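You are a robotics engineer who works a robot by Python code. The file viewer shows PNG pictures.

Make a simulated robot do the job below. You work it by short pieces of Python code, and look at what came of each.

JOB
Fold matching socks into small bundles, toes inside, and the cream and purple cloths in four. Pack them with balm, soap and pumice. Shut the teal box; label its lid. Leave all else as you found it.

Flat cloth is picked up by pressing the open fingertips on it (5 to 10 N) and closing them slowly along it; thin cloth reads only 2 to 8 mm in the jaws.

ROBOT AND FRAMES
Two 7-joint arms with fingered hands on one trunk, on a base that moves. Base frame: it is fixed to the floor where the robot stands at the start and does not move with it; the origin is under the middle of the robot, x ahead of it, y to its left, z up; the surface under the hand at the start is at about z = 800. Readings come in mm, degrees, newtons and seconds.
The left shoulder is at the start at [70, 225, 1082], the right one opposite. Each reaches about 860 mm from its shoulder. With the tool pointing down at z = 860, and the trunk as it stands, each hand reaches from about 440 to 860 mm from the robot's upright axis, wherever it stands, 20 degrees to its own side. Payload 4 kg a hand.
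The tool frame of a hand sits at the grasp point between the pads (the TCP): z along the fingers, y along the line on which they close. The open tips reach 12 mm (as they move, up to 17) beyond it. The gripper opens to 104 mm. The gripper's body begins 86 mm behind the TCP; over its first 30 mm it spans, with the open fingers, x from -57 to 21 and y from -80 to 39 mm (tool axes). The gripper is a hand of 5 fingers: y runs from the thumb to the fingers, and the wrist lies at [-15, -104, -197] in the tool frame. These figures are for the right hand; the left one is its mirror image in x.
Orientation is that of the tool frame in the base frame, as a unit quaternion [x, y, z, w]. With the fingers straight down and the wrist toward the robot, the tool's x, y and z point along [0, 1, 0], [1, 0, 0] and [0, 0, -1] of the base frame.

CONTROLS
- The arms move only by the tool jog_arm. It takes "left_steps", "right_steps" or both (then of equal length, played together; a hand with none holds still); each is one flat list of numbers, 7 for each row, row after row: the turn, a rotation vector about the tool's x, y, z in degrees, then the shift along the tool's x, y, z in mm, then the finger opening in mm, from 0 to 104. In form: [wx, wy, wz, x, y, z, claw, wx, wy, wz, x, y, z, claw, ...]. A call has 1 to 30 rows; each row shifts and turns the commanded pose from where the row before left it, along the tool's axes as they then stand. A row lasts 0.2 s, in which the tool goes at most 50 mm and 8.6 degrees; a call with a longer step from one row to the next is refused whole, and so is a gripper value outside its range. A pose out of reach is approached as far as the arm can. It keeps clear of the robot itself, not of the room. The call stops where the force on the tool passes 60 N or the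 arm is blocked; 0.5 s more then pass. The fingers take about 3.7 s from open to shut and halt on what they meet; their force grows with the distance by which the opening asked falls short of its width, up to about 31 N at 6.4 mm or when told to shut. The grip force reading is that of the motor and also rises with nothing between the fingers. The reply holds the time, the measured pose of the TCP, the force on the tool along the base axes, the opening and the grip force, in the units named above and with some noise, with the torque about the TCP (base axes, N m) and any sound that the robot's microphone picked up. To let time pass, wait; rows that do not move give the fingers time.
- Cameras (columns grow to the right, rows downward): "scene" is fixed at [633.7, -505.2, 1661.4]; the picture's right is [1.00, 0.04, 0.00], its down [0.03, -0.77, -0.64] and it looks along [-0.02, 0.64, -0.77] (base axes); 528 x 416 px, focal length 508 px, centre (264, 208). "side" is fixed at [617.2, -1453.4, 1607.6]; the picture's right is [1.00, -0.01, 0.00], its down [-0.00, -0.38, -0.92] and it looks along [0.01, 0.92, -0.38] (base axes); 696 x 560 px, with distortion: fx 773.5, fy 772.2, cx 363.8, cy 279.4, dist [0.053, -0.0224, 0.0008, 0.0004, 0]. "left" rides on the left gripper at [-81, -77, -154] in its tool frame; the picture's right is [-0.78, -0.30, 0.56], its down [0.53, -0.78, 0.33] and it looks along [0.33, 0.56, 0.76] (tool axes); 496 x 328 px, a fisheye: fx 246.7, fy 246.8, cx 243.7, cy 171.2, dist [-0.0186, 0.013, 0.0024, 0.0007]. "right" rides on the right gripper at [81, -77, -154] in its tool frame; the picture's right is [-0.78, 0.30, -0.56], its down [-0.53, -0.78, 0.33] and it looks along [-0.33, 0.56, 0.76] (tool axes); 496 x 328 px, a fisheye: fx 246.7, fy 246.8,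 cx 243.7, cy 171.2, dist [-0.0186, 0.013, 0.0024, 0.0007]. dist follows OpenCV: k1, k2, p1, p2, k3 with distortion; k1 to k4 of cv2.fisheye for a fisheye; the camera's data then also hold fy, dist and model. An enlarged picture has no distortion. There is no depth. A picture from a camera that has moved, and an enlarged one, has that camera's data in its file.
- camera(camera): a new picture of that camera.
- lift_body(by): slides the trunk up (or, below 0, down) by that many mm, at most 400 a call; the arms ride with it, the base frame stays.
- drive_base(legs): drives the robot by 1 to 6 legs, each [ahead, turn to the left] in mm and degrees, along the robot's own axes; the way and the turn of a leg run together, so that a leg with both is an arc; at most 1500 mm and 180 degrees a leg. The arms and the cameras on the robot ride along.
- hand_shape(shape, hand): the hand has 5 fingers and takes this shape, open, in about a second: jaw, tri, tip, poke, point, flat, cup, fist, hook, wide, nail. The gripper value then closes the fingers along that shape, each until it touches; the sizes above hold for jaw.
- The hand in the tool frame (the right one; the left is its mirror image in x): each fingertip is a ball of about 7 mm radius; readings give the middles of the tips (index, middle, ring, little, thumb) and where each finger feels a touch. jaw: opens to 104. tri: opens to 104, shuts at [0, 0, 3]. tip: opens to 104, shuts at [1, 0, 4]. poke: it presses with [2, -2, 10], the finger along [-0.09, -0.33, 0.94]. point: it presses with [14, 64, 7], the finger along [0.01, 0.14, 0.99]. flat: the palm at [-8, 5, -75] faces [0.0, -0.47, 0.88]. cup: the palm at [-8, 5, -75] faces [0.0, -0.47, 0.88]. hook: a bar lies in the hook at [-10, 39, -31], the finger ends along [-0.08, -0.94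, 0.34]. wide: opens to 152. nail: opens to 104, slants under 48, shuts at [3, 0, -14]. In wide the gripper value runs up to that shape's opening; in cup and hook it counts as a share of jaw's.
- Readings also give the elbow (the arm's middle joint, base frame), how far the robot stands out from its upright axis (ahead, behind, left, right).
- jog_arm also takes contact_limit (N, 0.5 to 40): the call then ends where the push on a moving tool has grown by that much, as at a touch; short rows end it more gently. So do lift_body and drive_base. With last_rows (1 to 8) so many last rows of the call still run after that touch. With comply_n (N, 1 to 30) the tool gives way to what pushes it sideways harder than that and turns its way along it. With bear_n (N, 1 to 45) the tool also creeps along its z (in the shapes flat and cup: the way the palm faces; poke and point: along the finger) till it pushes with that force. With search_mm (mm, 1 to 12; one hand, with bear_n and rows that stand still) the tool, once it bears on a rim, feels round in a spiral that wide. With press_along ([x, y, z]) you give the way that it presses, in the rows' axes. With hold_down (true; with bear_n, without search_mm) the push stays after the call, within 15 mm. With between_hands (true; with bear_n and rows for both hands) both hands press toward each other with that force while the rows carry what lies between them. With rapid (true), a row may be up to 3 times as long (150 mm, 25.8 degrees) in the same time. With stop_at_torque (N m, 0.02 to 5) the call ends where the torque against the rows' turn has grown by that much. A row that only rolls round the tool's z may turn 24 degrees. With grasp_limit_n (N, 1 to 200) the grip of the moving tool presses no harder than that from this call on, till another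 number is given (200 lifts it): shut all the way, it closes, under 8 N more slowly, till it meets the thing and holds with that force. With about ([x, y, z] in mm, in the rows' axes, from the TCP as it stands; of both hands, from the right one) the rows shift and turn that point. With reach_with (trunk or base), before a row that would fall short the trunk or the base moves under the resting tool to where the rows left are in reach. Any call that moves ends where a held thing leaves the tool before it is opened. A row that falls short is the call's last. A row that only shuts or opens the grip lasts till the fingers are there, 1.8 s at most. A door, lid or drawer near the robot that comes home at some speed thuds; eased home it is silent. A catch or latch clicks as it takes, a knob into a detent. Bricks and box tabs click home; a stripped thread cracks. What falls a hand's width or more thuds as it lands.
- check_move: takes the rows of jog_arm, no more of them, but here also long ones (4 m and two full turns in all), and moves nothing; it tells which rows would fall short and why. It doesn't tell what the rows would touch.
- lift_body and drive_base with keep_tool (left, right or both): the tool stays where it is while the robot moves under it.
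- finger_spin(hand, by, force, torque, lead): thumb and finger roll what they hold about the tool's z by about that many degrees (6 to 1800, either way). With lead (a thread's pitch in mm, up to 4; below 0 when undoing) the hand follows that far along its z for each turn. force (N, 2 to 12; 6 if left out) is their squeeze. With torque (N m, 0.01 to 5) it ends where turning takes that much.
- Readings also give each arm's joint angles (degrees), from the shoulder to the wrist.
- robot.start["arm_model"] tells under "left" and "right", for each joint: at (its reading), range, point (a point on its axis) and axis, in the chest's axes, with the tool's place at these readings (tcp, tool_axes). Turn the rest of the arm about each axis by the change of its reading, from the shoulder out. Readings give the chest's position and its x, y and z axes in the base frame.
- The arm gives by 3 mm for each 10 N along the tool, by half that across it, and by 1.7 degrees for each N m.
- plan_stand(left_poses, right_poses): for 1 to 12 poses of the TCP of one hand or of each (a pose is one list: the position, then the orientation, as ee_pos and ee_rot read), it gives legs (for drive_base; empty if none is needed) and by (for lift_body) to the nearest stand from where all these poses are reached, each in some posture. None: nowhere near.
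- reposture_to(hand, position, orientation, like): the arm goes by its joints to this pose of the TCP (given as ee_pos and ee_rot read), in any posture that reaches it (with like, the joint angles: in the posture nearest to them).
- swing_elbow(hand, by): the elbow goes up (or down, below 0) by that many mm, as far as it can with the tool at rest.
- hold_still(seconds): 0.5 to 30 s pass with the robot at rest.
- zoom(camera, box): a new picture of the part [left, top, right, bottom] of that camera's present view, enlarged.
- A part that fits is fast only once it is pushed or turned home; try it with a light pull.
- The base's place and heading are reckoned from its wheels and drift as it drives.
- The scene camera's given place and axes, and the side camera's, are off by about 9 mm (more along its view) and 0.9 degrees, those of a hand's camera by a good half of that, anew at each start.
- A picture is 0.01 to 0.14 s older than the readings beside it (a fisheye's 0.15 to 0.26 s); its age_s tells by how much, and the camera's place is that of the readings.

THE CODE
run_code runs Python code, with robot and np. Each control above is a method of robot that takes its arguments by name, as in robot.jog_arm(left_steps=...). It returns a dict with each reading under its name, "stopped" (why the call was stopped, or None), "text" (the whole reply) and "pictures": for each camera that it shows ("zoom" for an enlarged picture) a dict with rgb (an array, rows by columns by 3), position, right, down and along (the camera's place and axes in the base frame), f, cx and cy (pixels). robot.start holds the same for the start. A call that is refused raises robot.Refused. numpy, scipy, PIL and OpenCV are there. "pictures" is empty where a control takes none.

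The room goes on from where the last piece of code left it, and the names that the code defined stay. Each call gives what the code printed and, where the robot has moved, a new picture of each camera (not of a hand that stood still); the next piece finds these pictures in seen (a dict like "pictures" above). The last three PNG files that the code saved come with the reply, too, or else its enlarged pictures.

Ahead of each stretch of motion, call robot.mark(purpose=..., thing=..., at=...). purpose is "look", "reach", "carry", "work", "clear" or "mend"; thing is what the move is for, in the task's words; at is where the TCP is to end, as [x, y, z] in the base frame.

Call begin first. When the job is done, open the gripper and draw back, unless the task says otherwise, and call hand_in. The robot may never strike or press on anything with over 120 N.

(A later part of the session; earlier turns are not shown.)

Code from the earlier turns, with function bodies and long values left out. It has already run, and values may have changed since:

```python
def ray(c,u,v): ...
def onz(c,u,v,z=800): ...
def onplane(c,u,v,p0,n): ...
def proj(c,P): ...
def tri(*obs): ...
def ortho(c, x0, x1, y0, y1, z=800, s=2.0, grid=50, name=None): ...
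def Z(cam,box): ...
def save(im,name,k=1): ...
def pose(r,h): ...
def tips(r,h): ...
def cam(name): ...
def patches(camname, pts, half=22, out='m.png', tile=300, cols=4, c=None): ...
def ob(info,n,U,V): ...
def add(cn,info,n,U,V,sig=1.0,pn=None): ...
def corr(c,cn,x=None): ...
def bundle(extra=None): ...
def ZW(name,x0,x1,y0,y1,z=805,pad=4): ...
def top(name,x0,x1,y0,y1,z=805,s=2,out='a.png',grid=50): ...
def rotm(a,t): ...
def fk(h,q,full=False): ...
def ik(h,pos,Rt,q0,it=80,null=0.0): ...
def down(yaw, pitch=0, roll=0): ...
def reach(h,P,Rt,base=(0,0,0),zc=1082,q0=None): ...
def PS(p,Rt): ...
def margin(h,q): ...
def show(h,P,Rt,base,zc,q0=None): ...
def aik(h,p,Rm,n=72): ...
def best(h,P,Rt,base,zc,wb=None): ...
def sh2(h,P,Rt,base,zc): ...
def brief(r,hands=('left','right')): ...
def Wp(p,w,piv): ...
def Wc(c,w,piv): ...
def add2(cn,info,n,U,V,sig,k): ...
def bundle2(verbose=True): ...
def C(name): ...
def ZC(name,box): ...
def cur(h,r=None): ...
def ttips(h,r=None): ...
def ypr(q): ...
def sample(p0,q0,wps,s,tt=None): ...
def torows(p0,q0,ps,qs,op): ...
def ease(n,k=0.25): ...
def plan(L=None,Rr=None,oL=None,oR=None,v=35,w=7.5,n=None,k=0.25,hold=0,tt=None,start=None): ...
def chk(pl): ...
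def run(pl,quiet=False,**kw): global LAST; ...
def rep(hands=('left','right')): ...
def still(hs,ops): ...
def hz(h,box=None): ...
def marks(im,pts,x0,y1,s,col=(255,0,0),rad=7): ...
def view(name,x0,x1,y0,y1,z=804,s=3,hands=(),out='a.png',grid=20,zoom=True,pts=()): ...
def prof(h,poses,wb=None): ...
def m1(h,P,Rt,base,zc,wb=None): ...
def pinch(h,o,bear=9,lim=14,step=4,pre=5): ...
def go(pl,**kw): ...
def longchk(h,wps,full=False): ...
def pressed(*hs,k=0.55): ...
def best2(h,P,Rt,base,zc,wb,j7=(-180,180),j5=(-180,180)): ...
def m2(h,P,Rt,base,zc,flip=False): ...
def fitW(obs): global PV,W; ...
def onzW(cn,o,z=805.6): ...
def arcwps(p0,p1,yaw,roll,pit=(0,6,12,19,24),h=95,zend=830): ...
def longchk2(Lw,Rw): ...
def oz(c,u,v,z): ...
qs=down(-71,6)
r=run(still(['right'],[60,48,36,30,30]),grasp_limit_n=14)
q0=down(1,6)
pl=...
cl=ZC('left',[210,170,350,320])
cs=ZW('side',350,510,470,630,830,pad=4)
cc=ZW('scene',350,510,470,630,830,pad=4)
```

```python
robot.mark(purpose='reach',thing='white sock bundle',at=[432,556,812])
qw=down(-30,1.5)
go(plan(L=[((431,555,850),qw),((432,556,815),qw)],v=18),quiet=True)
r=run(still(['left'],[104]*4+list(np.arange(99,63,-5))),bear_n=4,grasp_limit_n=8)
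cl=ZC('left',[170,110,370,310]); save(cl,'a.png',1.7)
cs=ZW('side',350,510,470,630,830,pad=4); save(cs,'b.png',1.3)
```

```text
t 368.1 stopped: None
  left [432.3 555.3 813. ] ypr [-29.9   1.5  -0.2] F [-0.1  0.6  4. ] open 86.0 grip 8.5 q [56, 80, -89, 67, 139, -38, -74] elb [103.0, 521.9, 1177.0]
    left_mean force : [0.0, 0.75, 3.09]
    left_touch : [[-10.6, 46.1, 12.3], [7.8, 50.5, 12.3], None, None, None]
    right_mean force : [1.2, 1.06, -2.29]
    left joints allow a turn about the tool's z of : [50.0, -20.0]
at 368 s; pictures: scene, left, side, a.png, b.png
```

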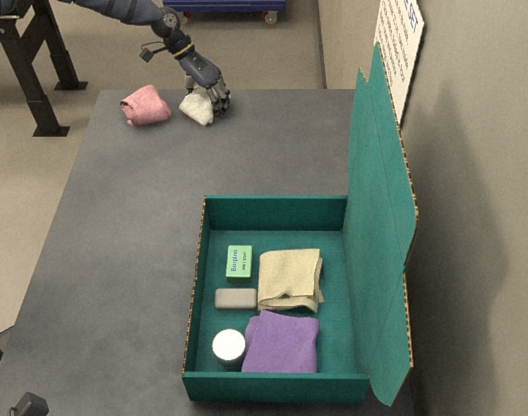

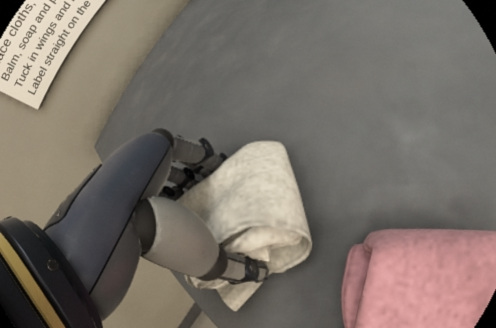

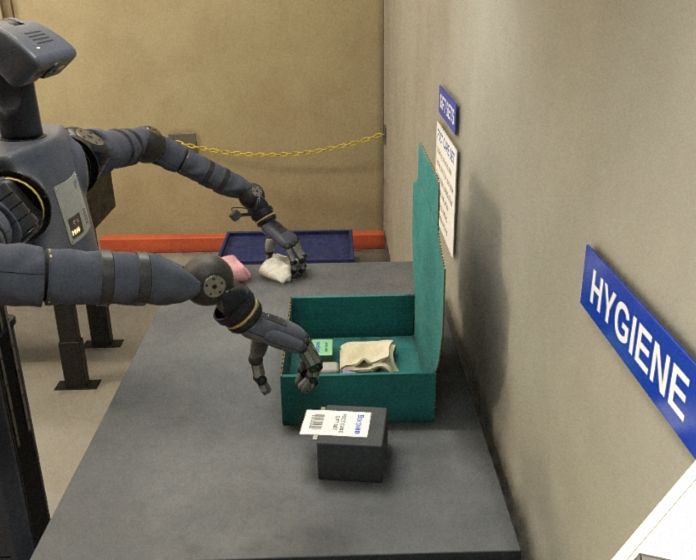

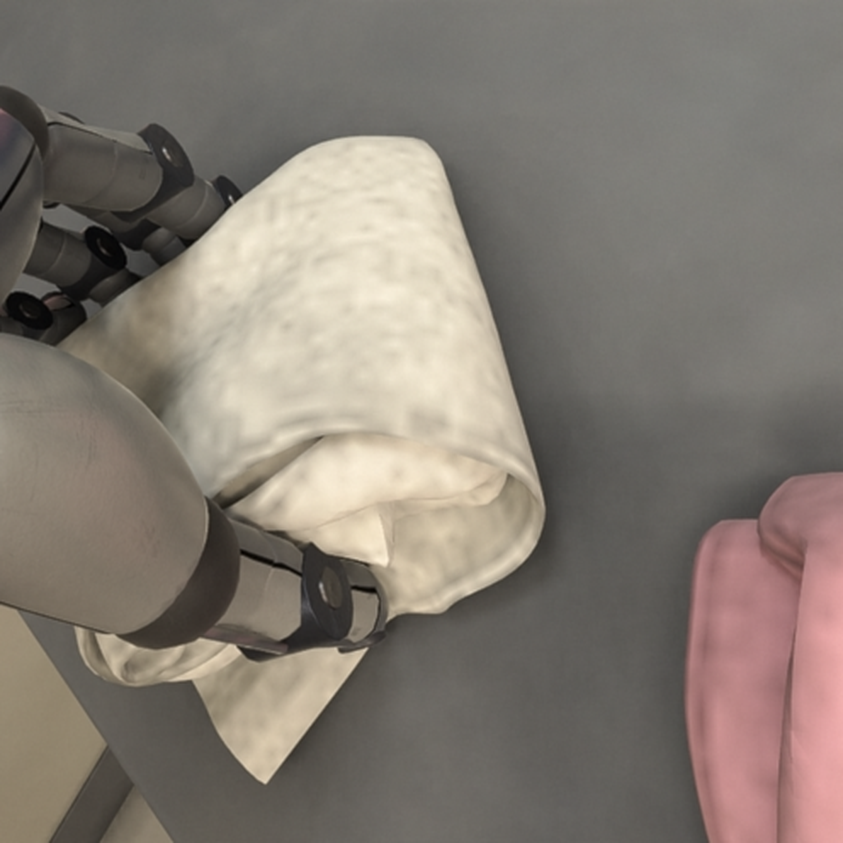

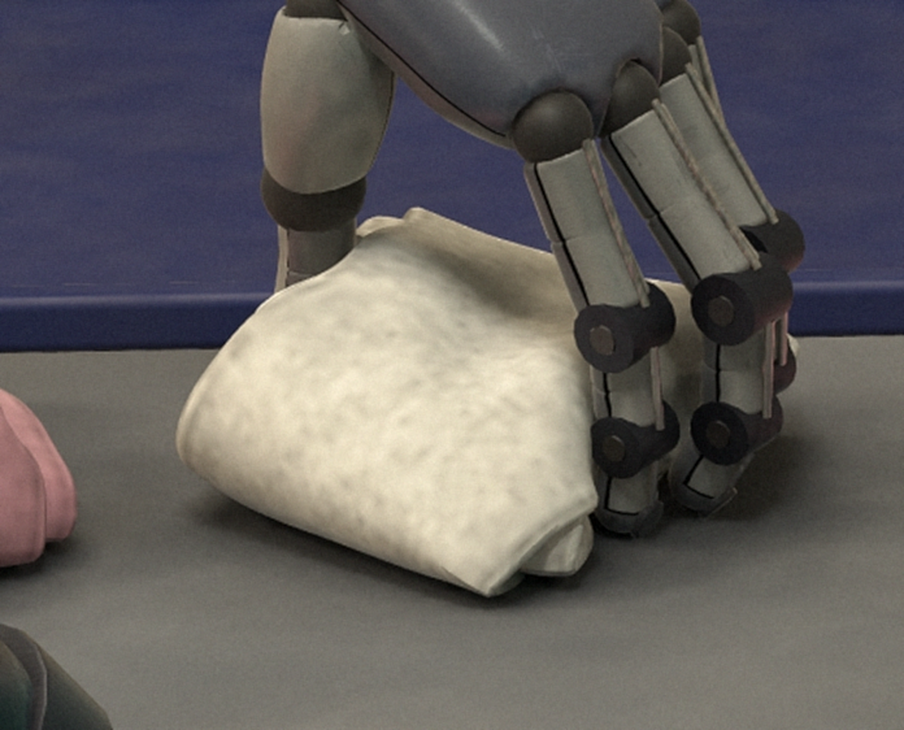

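```python
r=run(still(['left'],list(np.arange(82,49,-4))+[50,50]),bear_n=3,grasp_limit_n=14)
cl=ZC('left',[170,110,370,310]); save(cl,'a.png',1.7)
cs=ZW('side',350,510,470,630,830,pad=4); save(cs,'b.png',1.3)
```

```text
t 372.8 stopped: None
  left [431.6 555.6 812.4] ypr [-29.9   1.5  -0.2] F [-0.9  1.2  3.4] open 50.8 grip 0.1 q [56, 80, -89, 67, 139, -38, -74] elb [103.0, 521.9, 1177.0]
    left_mean force : [-0.02, 0.88, 2.61]
    left_touch : [[-10.2, 33.9, 10.8], [8.3, 30.9, 11.9], None, None, None]
    right_mean force : [1.2, 1.02, -2.28]
    left joints allow a turn about the tool's z of : [50.0, -20.0]
at 373 s; pictures: scene, left, side, a.png, b.png
```

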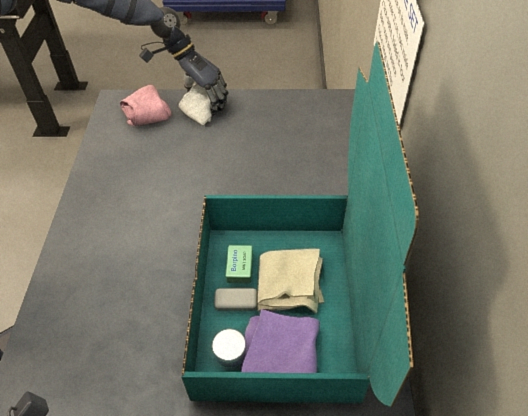

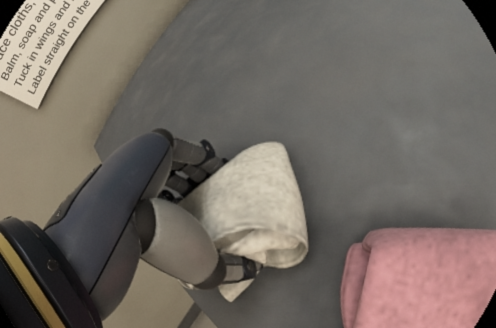

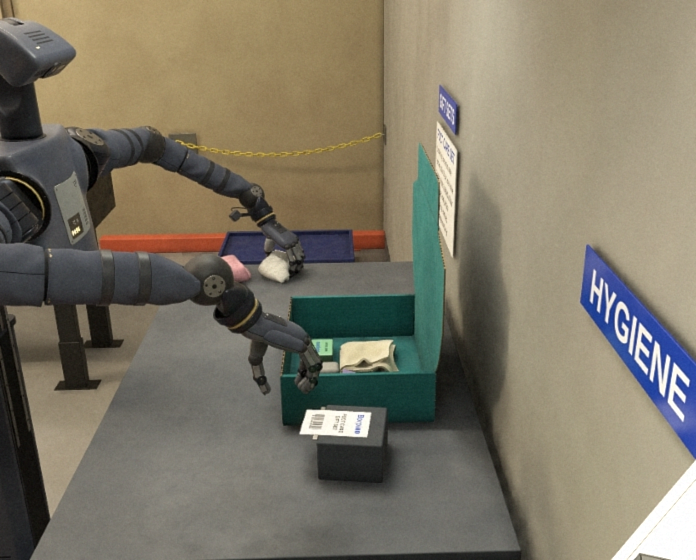

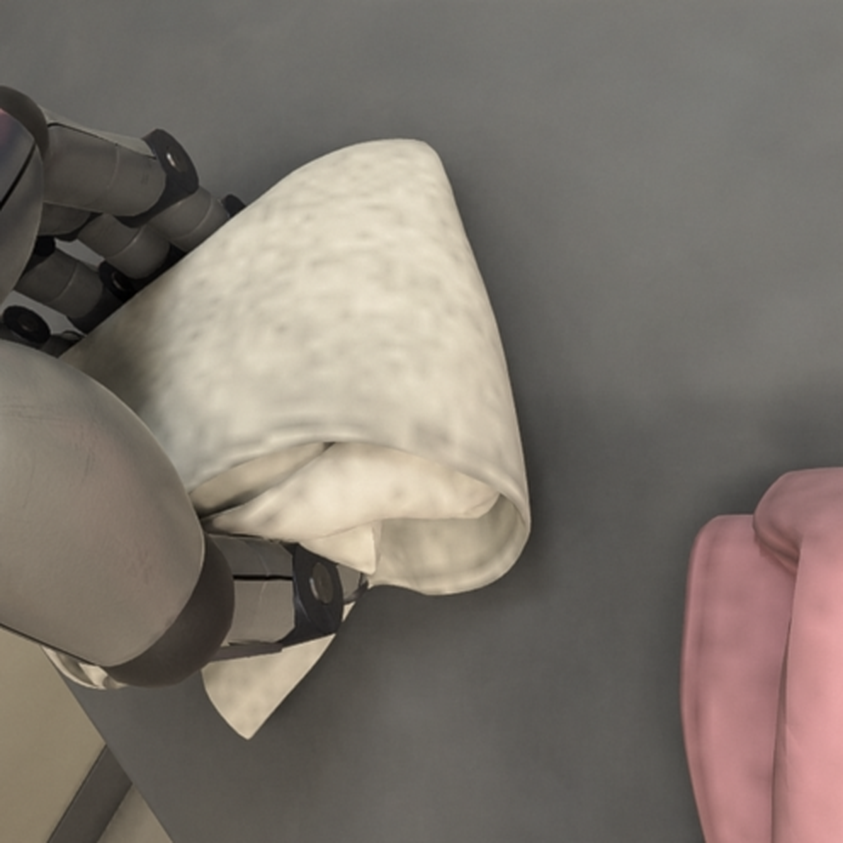

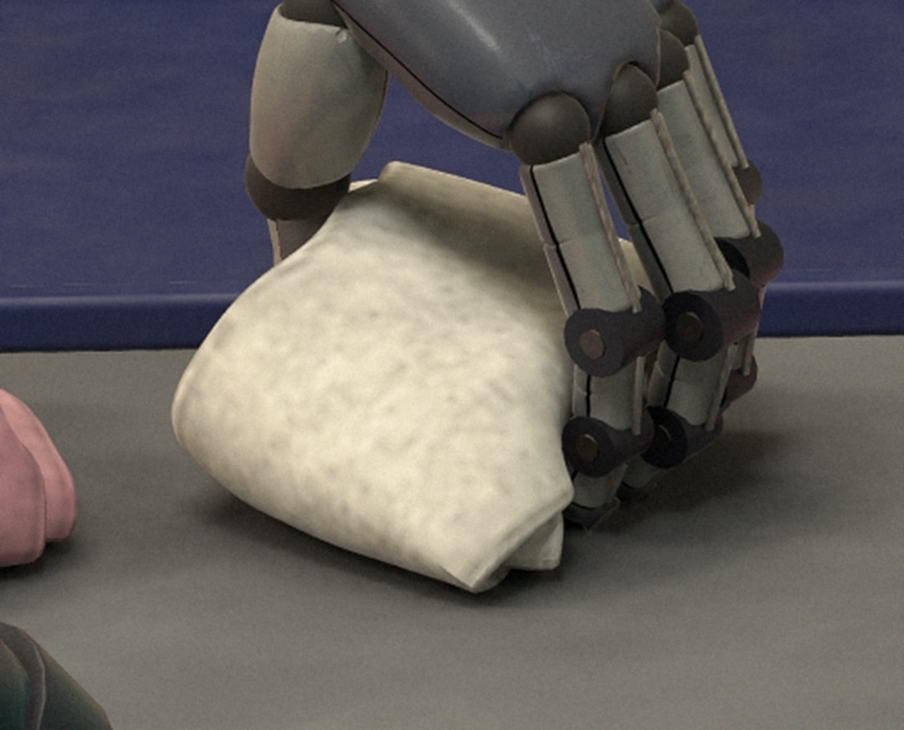

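```python
r=run(still(['left'],[46,42,38,34,30,30,30]),bear_n=2,grasp_limit_n=14)
cl=ZC('left',[170,110,370,310]); save(cl,'a.png',1.7)
cs=ZW('side',350,510,470,630,830,pad=4); save(cs,'b.png',1.3)
```

```text
t 375.7 stopped: None
  left [431.8 555.4 812.4] ypr [-29.9   1.8  -0.1] F [0.2 1.  2.5] open 21.2 grip 1.5 q [56, 80, -89, 67, 139, -39, -73] elb [103.0, 521.9, 1177.0]
    left_mean force : [0.1, 0.8, 1.93]
    left_touch : [[-9.6, 18.7, 11.8], None, None, None, None]
    right_mean force : [1.14, 0.97, -2.25]
    left joints allow a turn about the tool's z of : [50.0, -20.0]
at 376 s; pictures: scene, left, side, a.png, b.png
```

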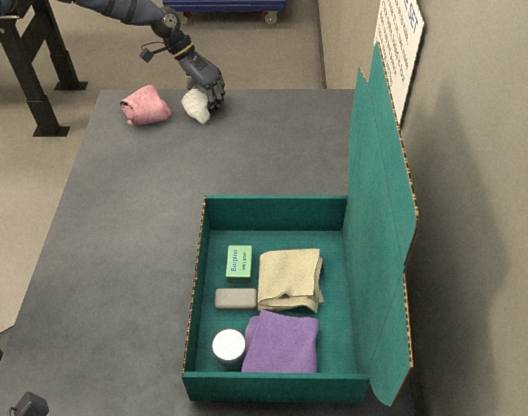

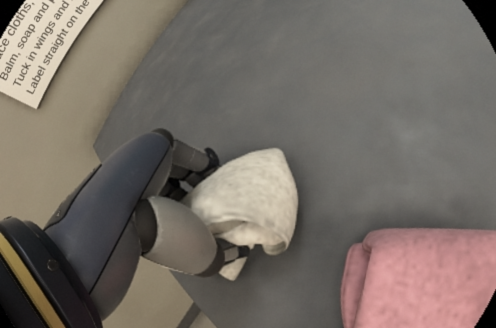

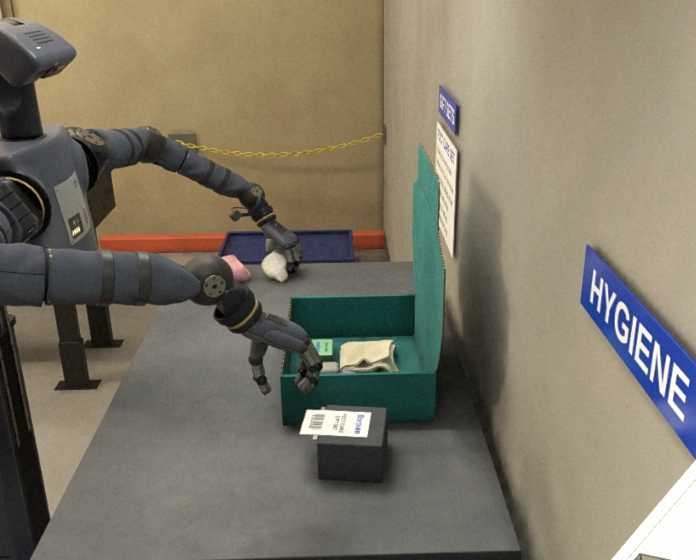

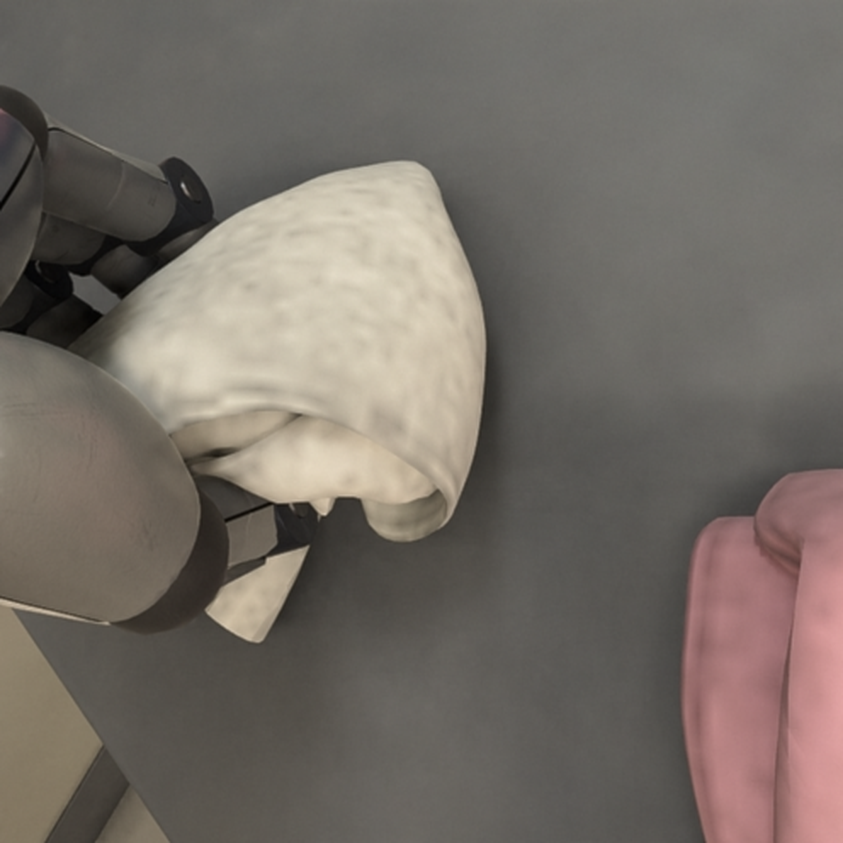

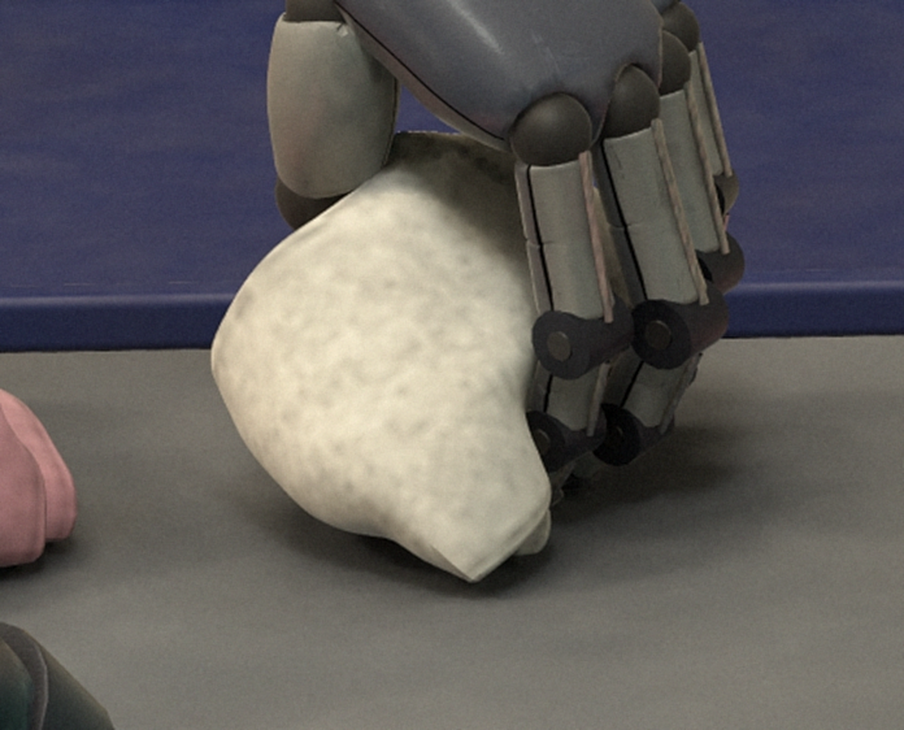

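```python
robot.mark(purpose='carry',thing='white sock bundle',at=[660,35,848])
pl=plan(L=[((433,552,860),qw),((470,470,945),down(-25,1))],v=26,start=pressed('left'))
go(pl)
cl=ZC('left',[170,110,370,310]); save(cl,'a.png',1.5)
cs=ZW('side',390,560,420,520,950,pad=22); save(cs,'b.png',1.3)
```

```text
t 378.2 stopped: None
  left [469.7 470.1 945.1] ypr [-25.2   0.8  -0.2] F [-1.8  1.2 -0.5] open 21.6 grip 0.3 q [68, 86, -80, 92, 104, -45, -28] elb [78.0, 529.0, 1208.0]
    left joints allow a turn about the tool's z of : [140.0, -190.0]
at 378 s; pictures: scene, left, side, a.png, b.png
```

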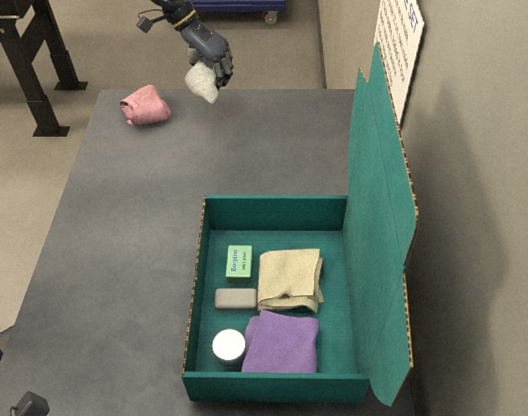

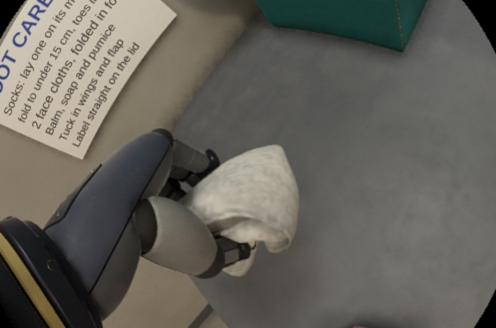

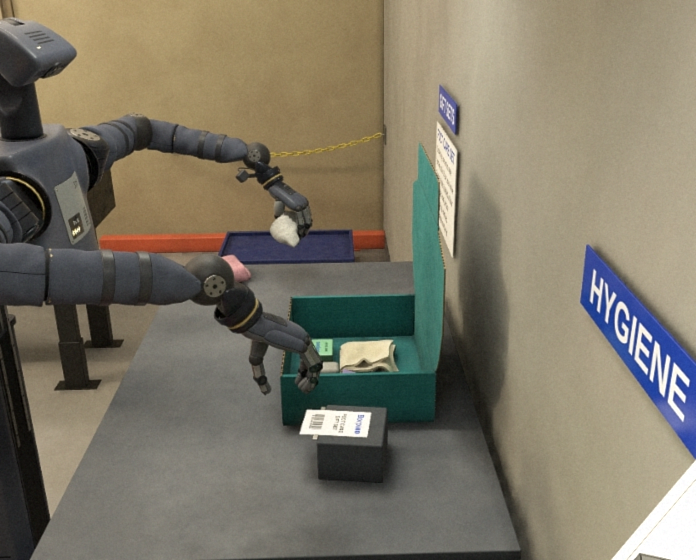

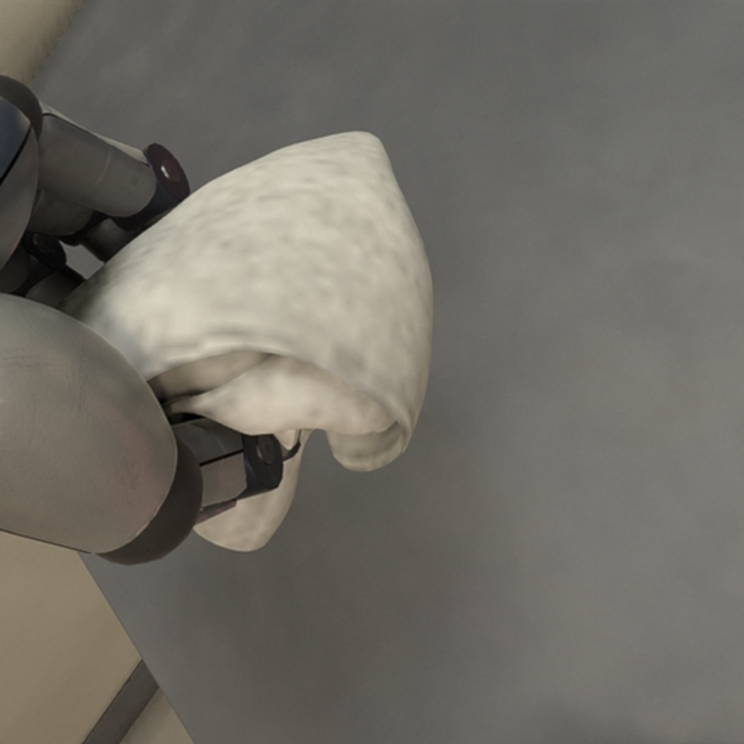

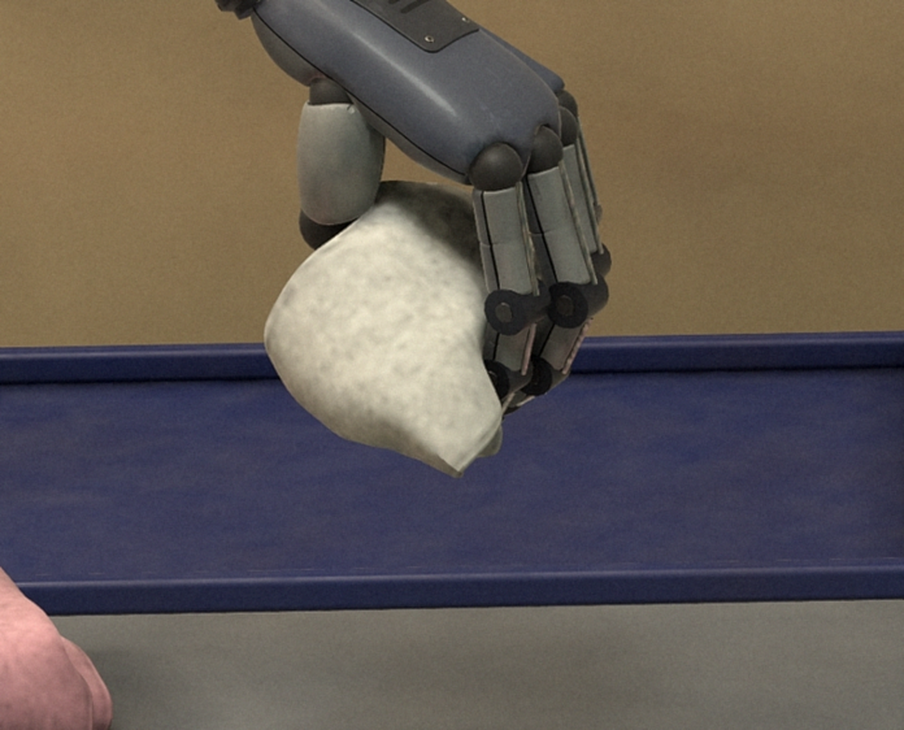

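```python
qn=down(-3,1)
pl=plan(L=[((580,220,970),down(-14,1)),((652,55,955),down(-4,1)),((660,34,905),qn),((660,34,849),qn)],v=30)
go(pl)
cs=ZW('side',570,760,-50,110,870,pad=12); save(cs,'a.png',1.3)
cc=ZW('scene',560,760,-70,130,850); save(cc,'b.png',1.6)
```

```text
t 383.9 stopped: None
  left [659.7  34.3 846.6] ypr [-2.9  0.8  0.3] F [0.2 0.7 0.7] open 21.6 grip 0.4 q [71, 14, -89, 63, 44, -56, 60] elb [346.0, 263.0, 1114.0]
    left joints allow a turn about the tool's z of : [70.0, -60.0]
at 384 s; pictures: scene, left, side, a.png, b.png
```

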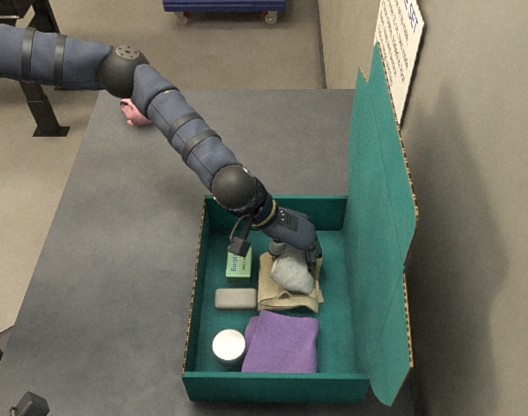

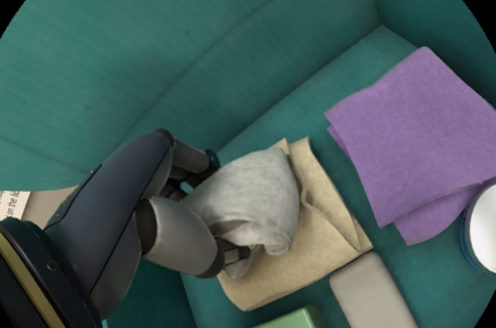

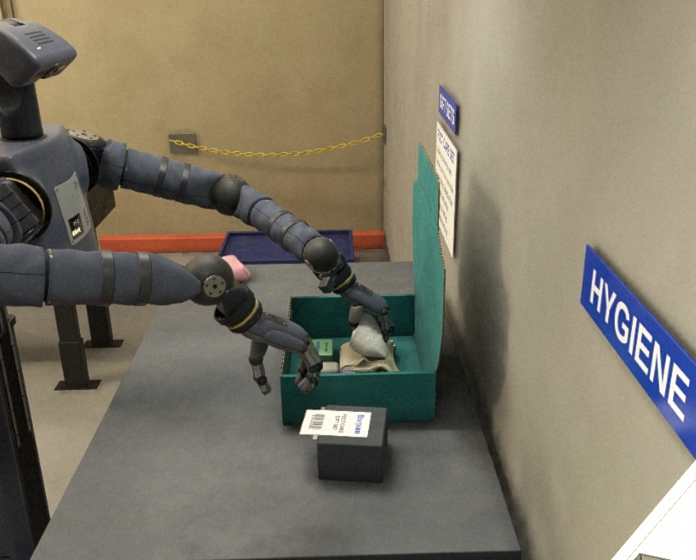

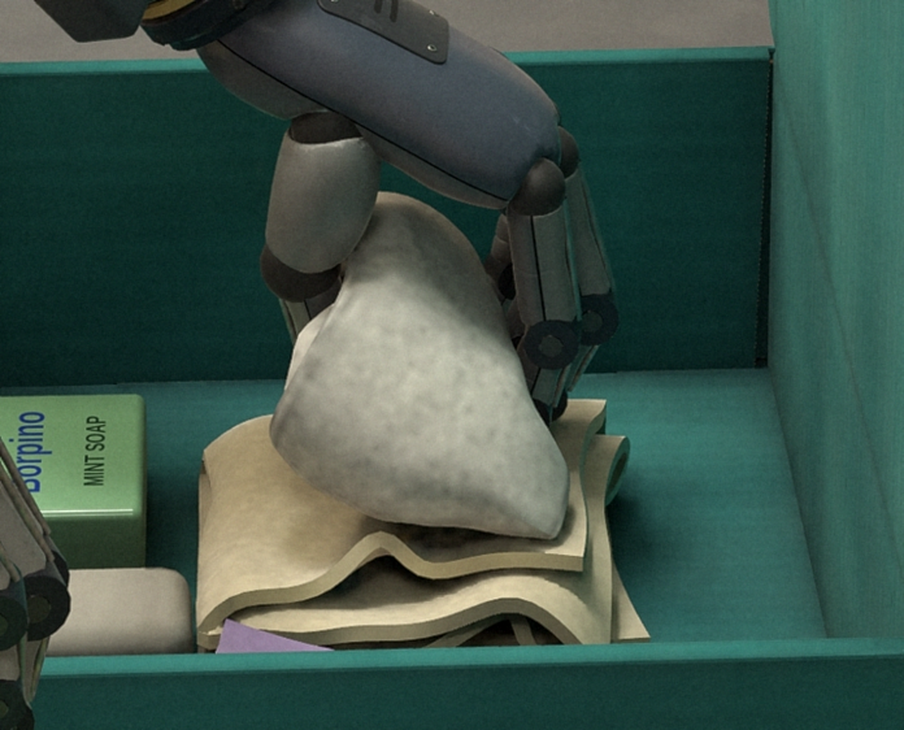

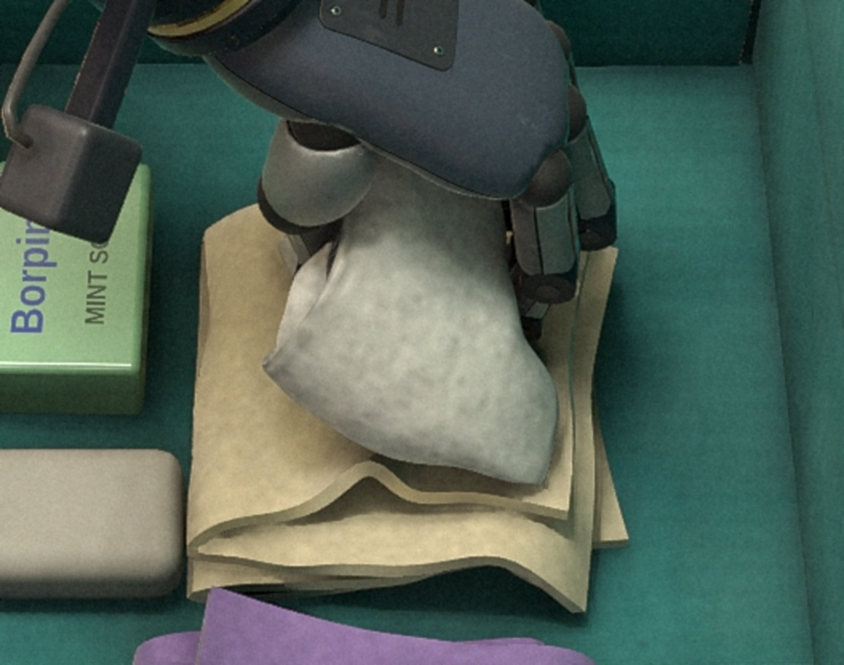

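```python
robot.mark(purpose='clear',thing='white sock bundle',at=[655,40,930])
pl=plan(L=[((658,34,849),qn)],oL=[104],n=16,k=0.05,hold=1)
run(pl)
cs=ZW('side',570,760,-50,110,870,pad=12); save(cs,'a.png',1.3)
cl=ZC('left',[170,110,370,310]); save(cl,'b.png',1.6)
```

```text
t 391.9 stopped: None
  left [658.3  34.5 847.7] ypr [-3.2  1.4 -0.1] F [ 1.2  0.9 -0.4] open 101.2 grip 0.1 q [71, 14, -89, 63, 44, -56, 59] elb [346.0, 265.0, 1114.0]
    left joints allow a turn about the tool's z of : [70.0, -60.0]
at 392 s; pictures: scene, left, side, a.png, b.png
```

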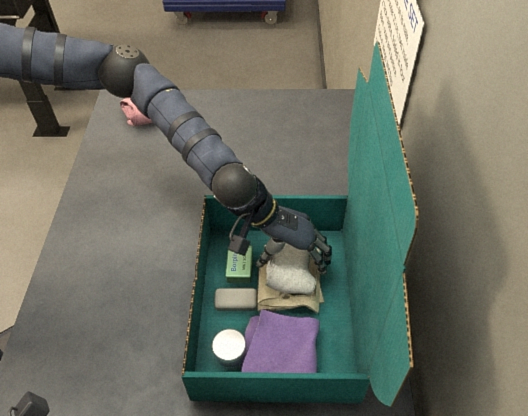

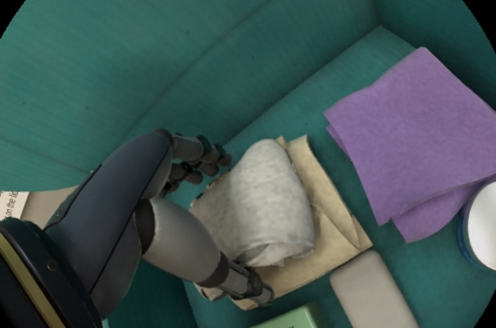

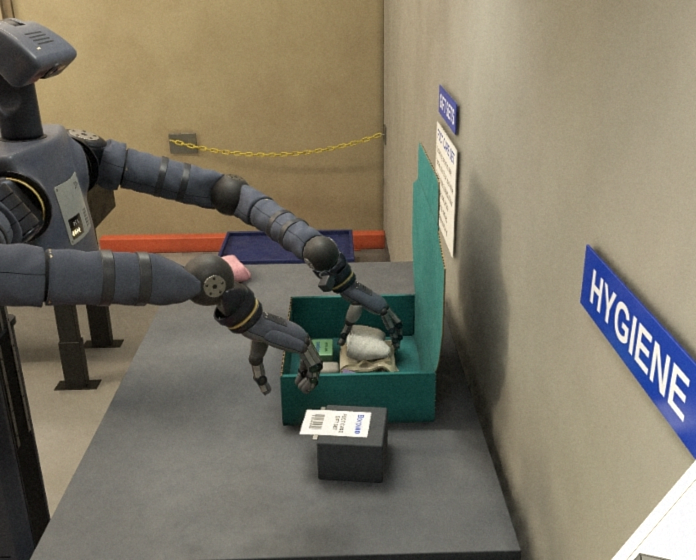

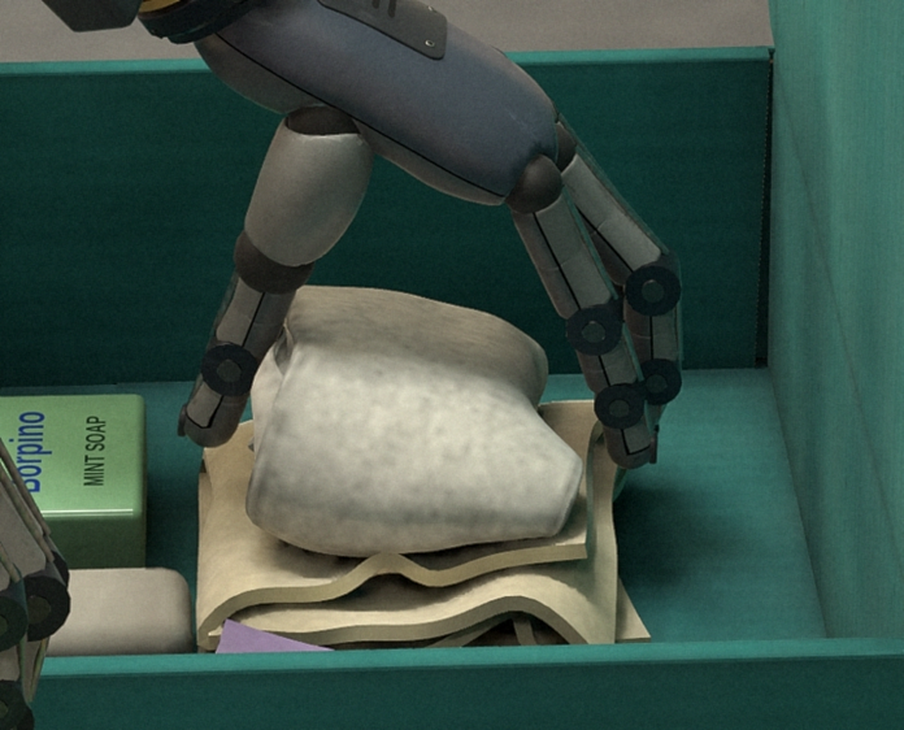

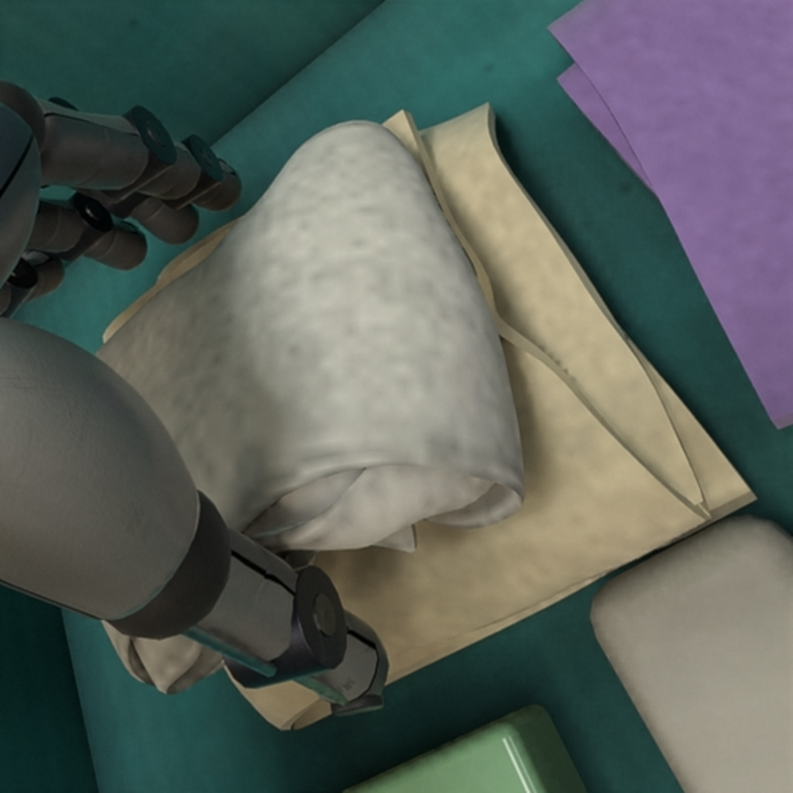

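```python
robot.mark(purpose='reach',thing='pink sock bundle',at=[280,540,900])
pl=plan(L=[((657,35,900),qn),((635,70,955),qn),((480,300,960),down(8)),((300,510,935),down(20)),((282,538,900),down(22))],v=40)
go(pl)
view('left',180,380,440,640,825,4,hands=['left'],out='a.png',zoom=False)
cl=ZC('left',[200,160,360,328]); save(cl,'b.png',1.7)
cc=ZW('scene',560,760,-70,130,850); save(cc,'c.png',1.6)
```

```text
t 397.3 stopped: None
  left [280.8 537.5 898.7] ypr [21.9 -0.4 -0.3] F [1.4 0.  1.4] open 101.2 grip 0.2 q [67, 117, -102, 120, 46, -27, 54] elb [-84.0, 504.0, 1268.0]
    left joints allow a turn about the tool's z of : [10.0, -130.0]
at 397 s; pictures: scene, left, side, a.png, b.png, c.png
```

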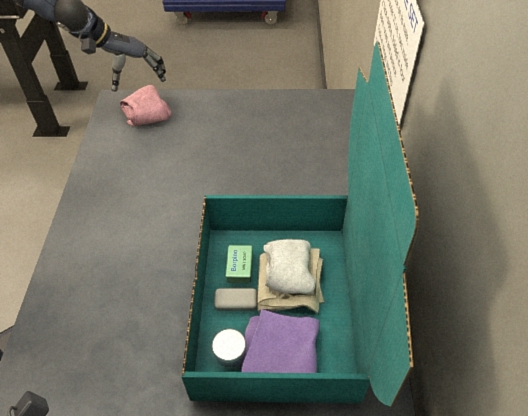

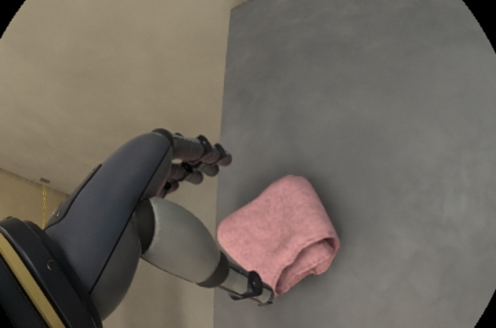

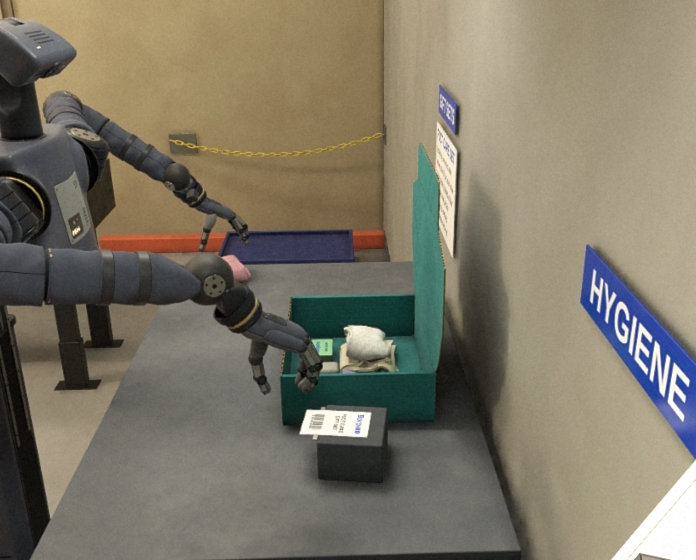

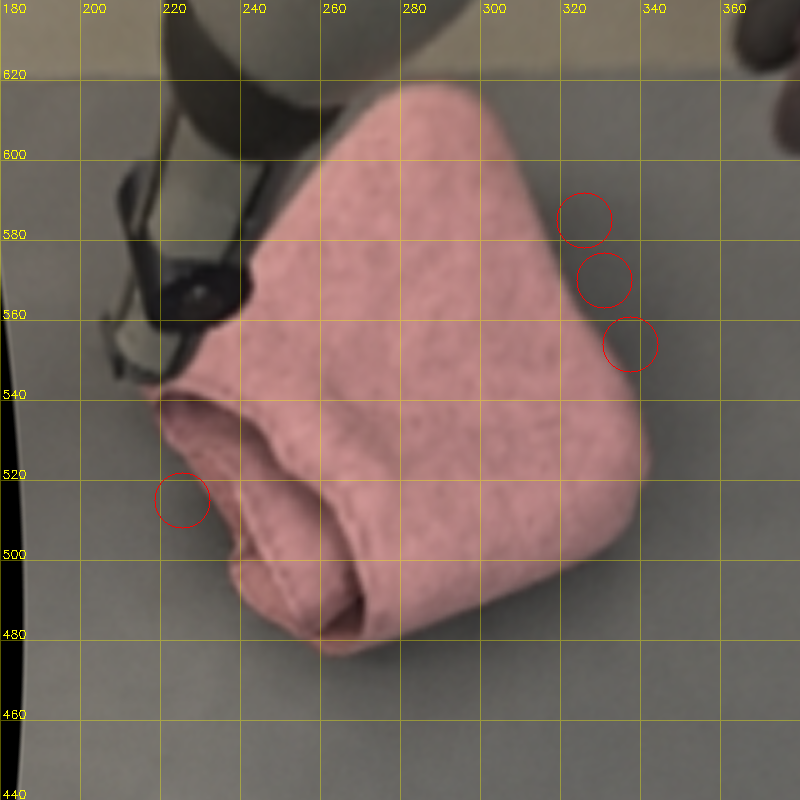

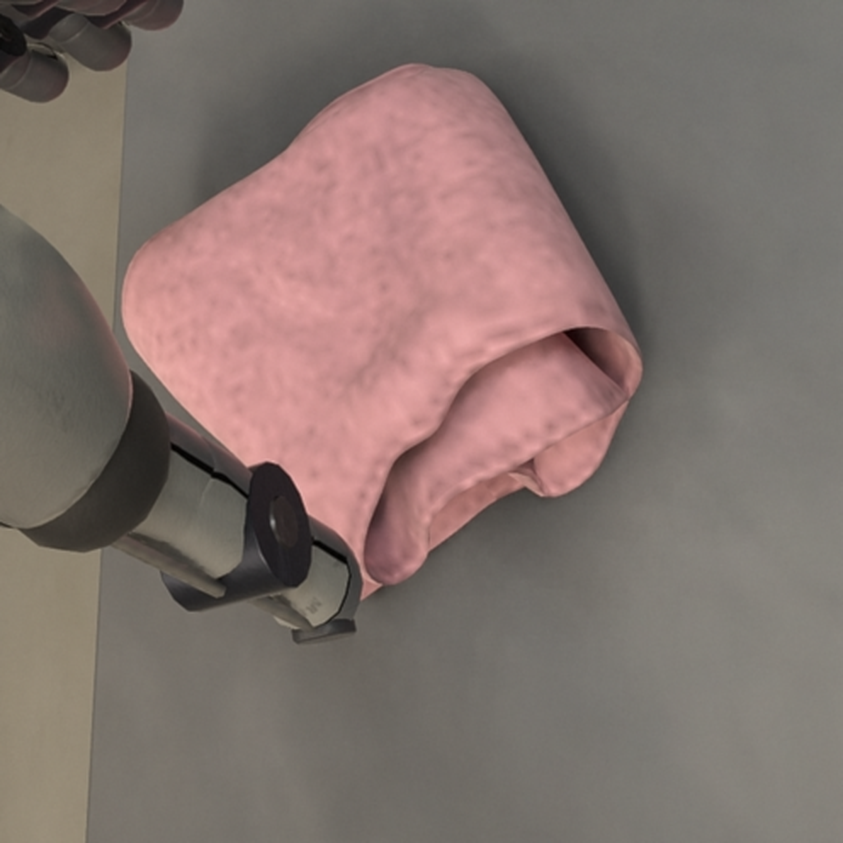

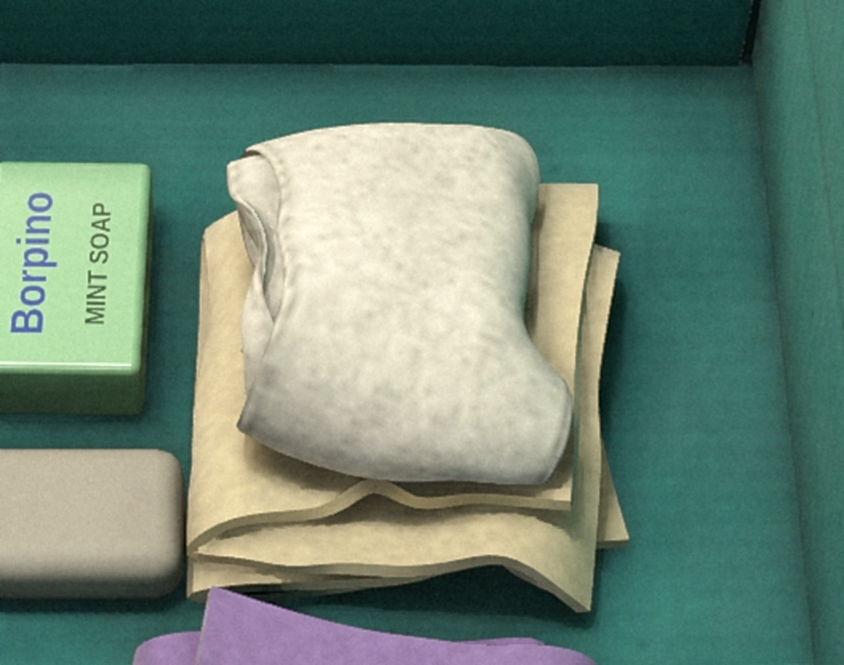

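```python
robot.mark(purpose='reach',thing='pink sock bundle',at=[286,537,812])
qk=down(23,1)
go(plan(L=[((285,537,850),qk),((286,537,815),qk)],v=18),quiet=True)
r=run(still(['left'],[104]*3+list(np.arange(99,48,-5))+[48]),bear_n=3,grasp_limit_n=14)
cl=ZC('left',[170,110,370,310]); save(cl,'a.png',1.7)
cs=ZW('scene',200,370,460,620,830,pad=6); save(cs,'b.png',1.5)
```

```text
t 405.2 stopped: None
  left [285.3 537.5 811.4] ypr [23.   1.2  0.3] F [0.3 1.1 1. ] open 36.0 grip 4.0 q [79, 107, -124, 112, 24, -25, 74] elb [-42.0, 521.0, 1223.0]
    left_mean force : [0.15, 0.66, 2.27]
    left_touch : [[-10.8, 23.3, 11.2], None, None, None, None]
    right_mean force : [0.24, 0.4, -1.62]
    left joints allow a turn about the tool's z of : [20.0, -130.0]
at 406 s; pictures: scene, left, side, a.png, b.png
```

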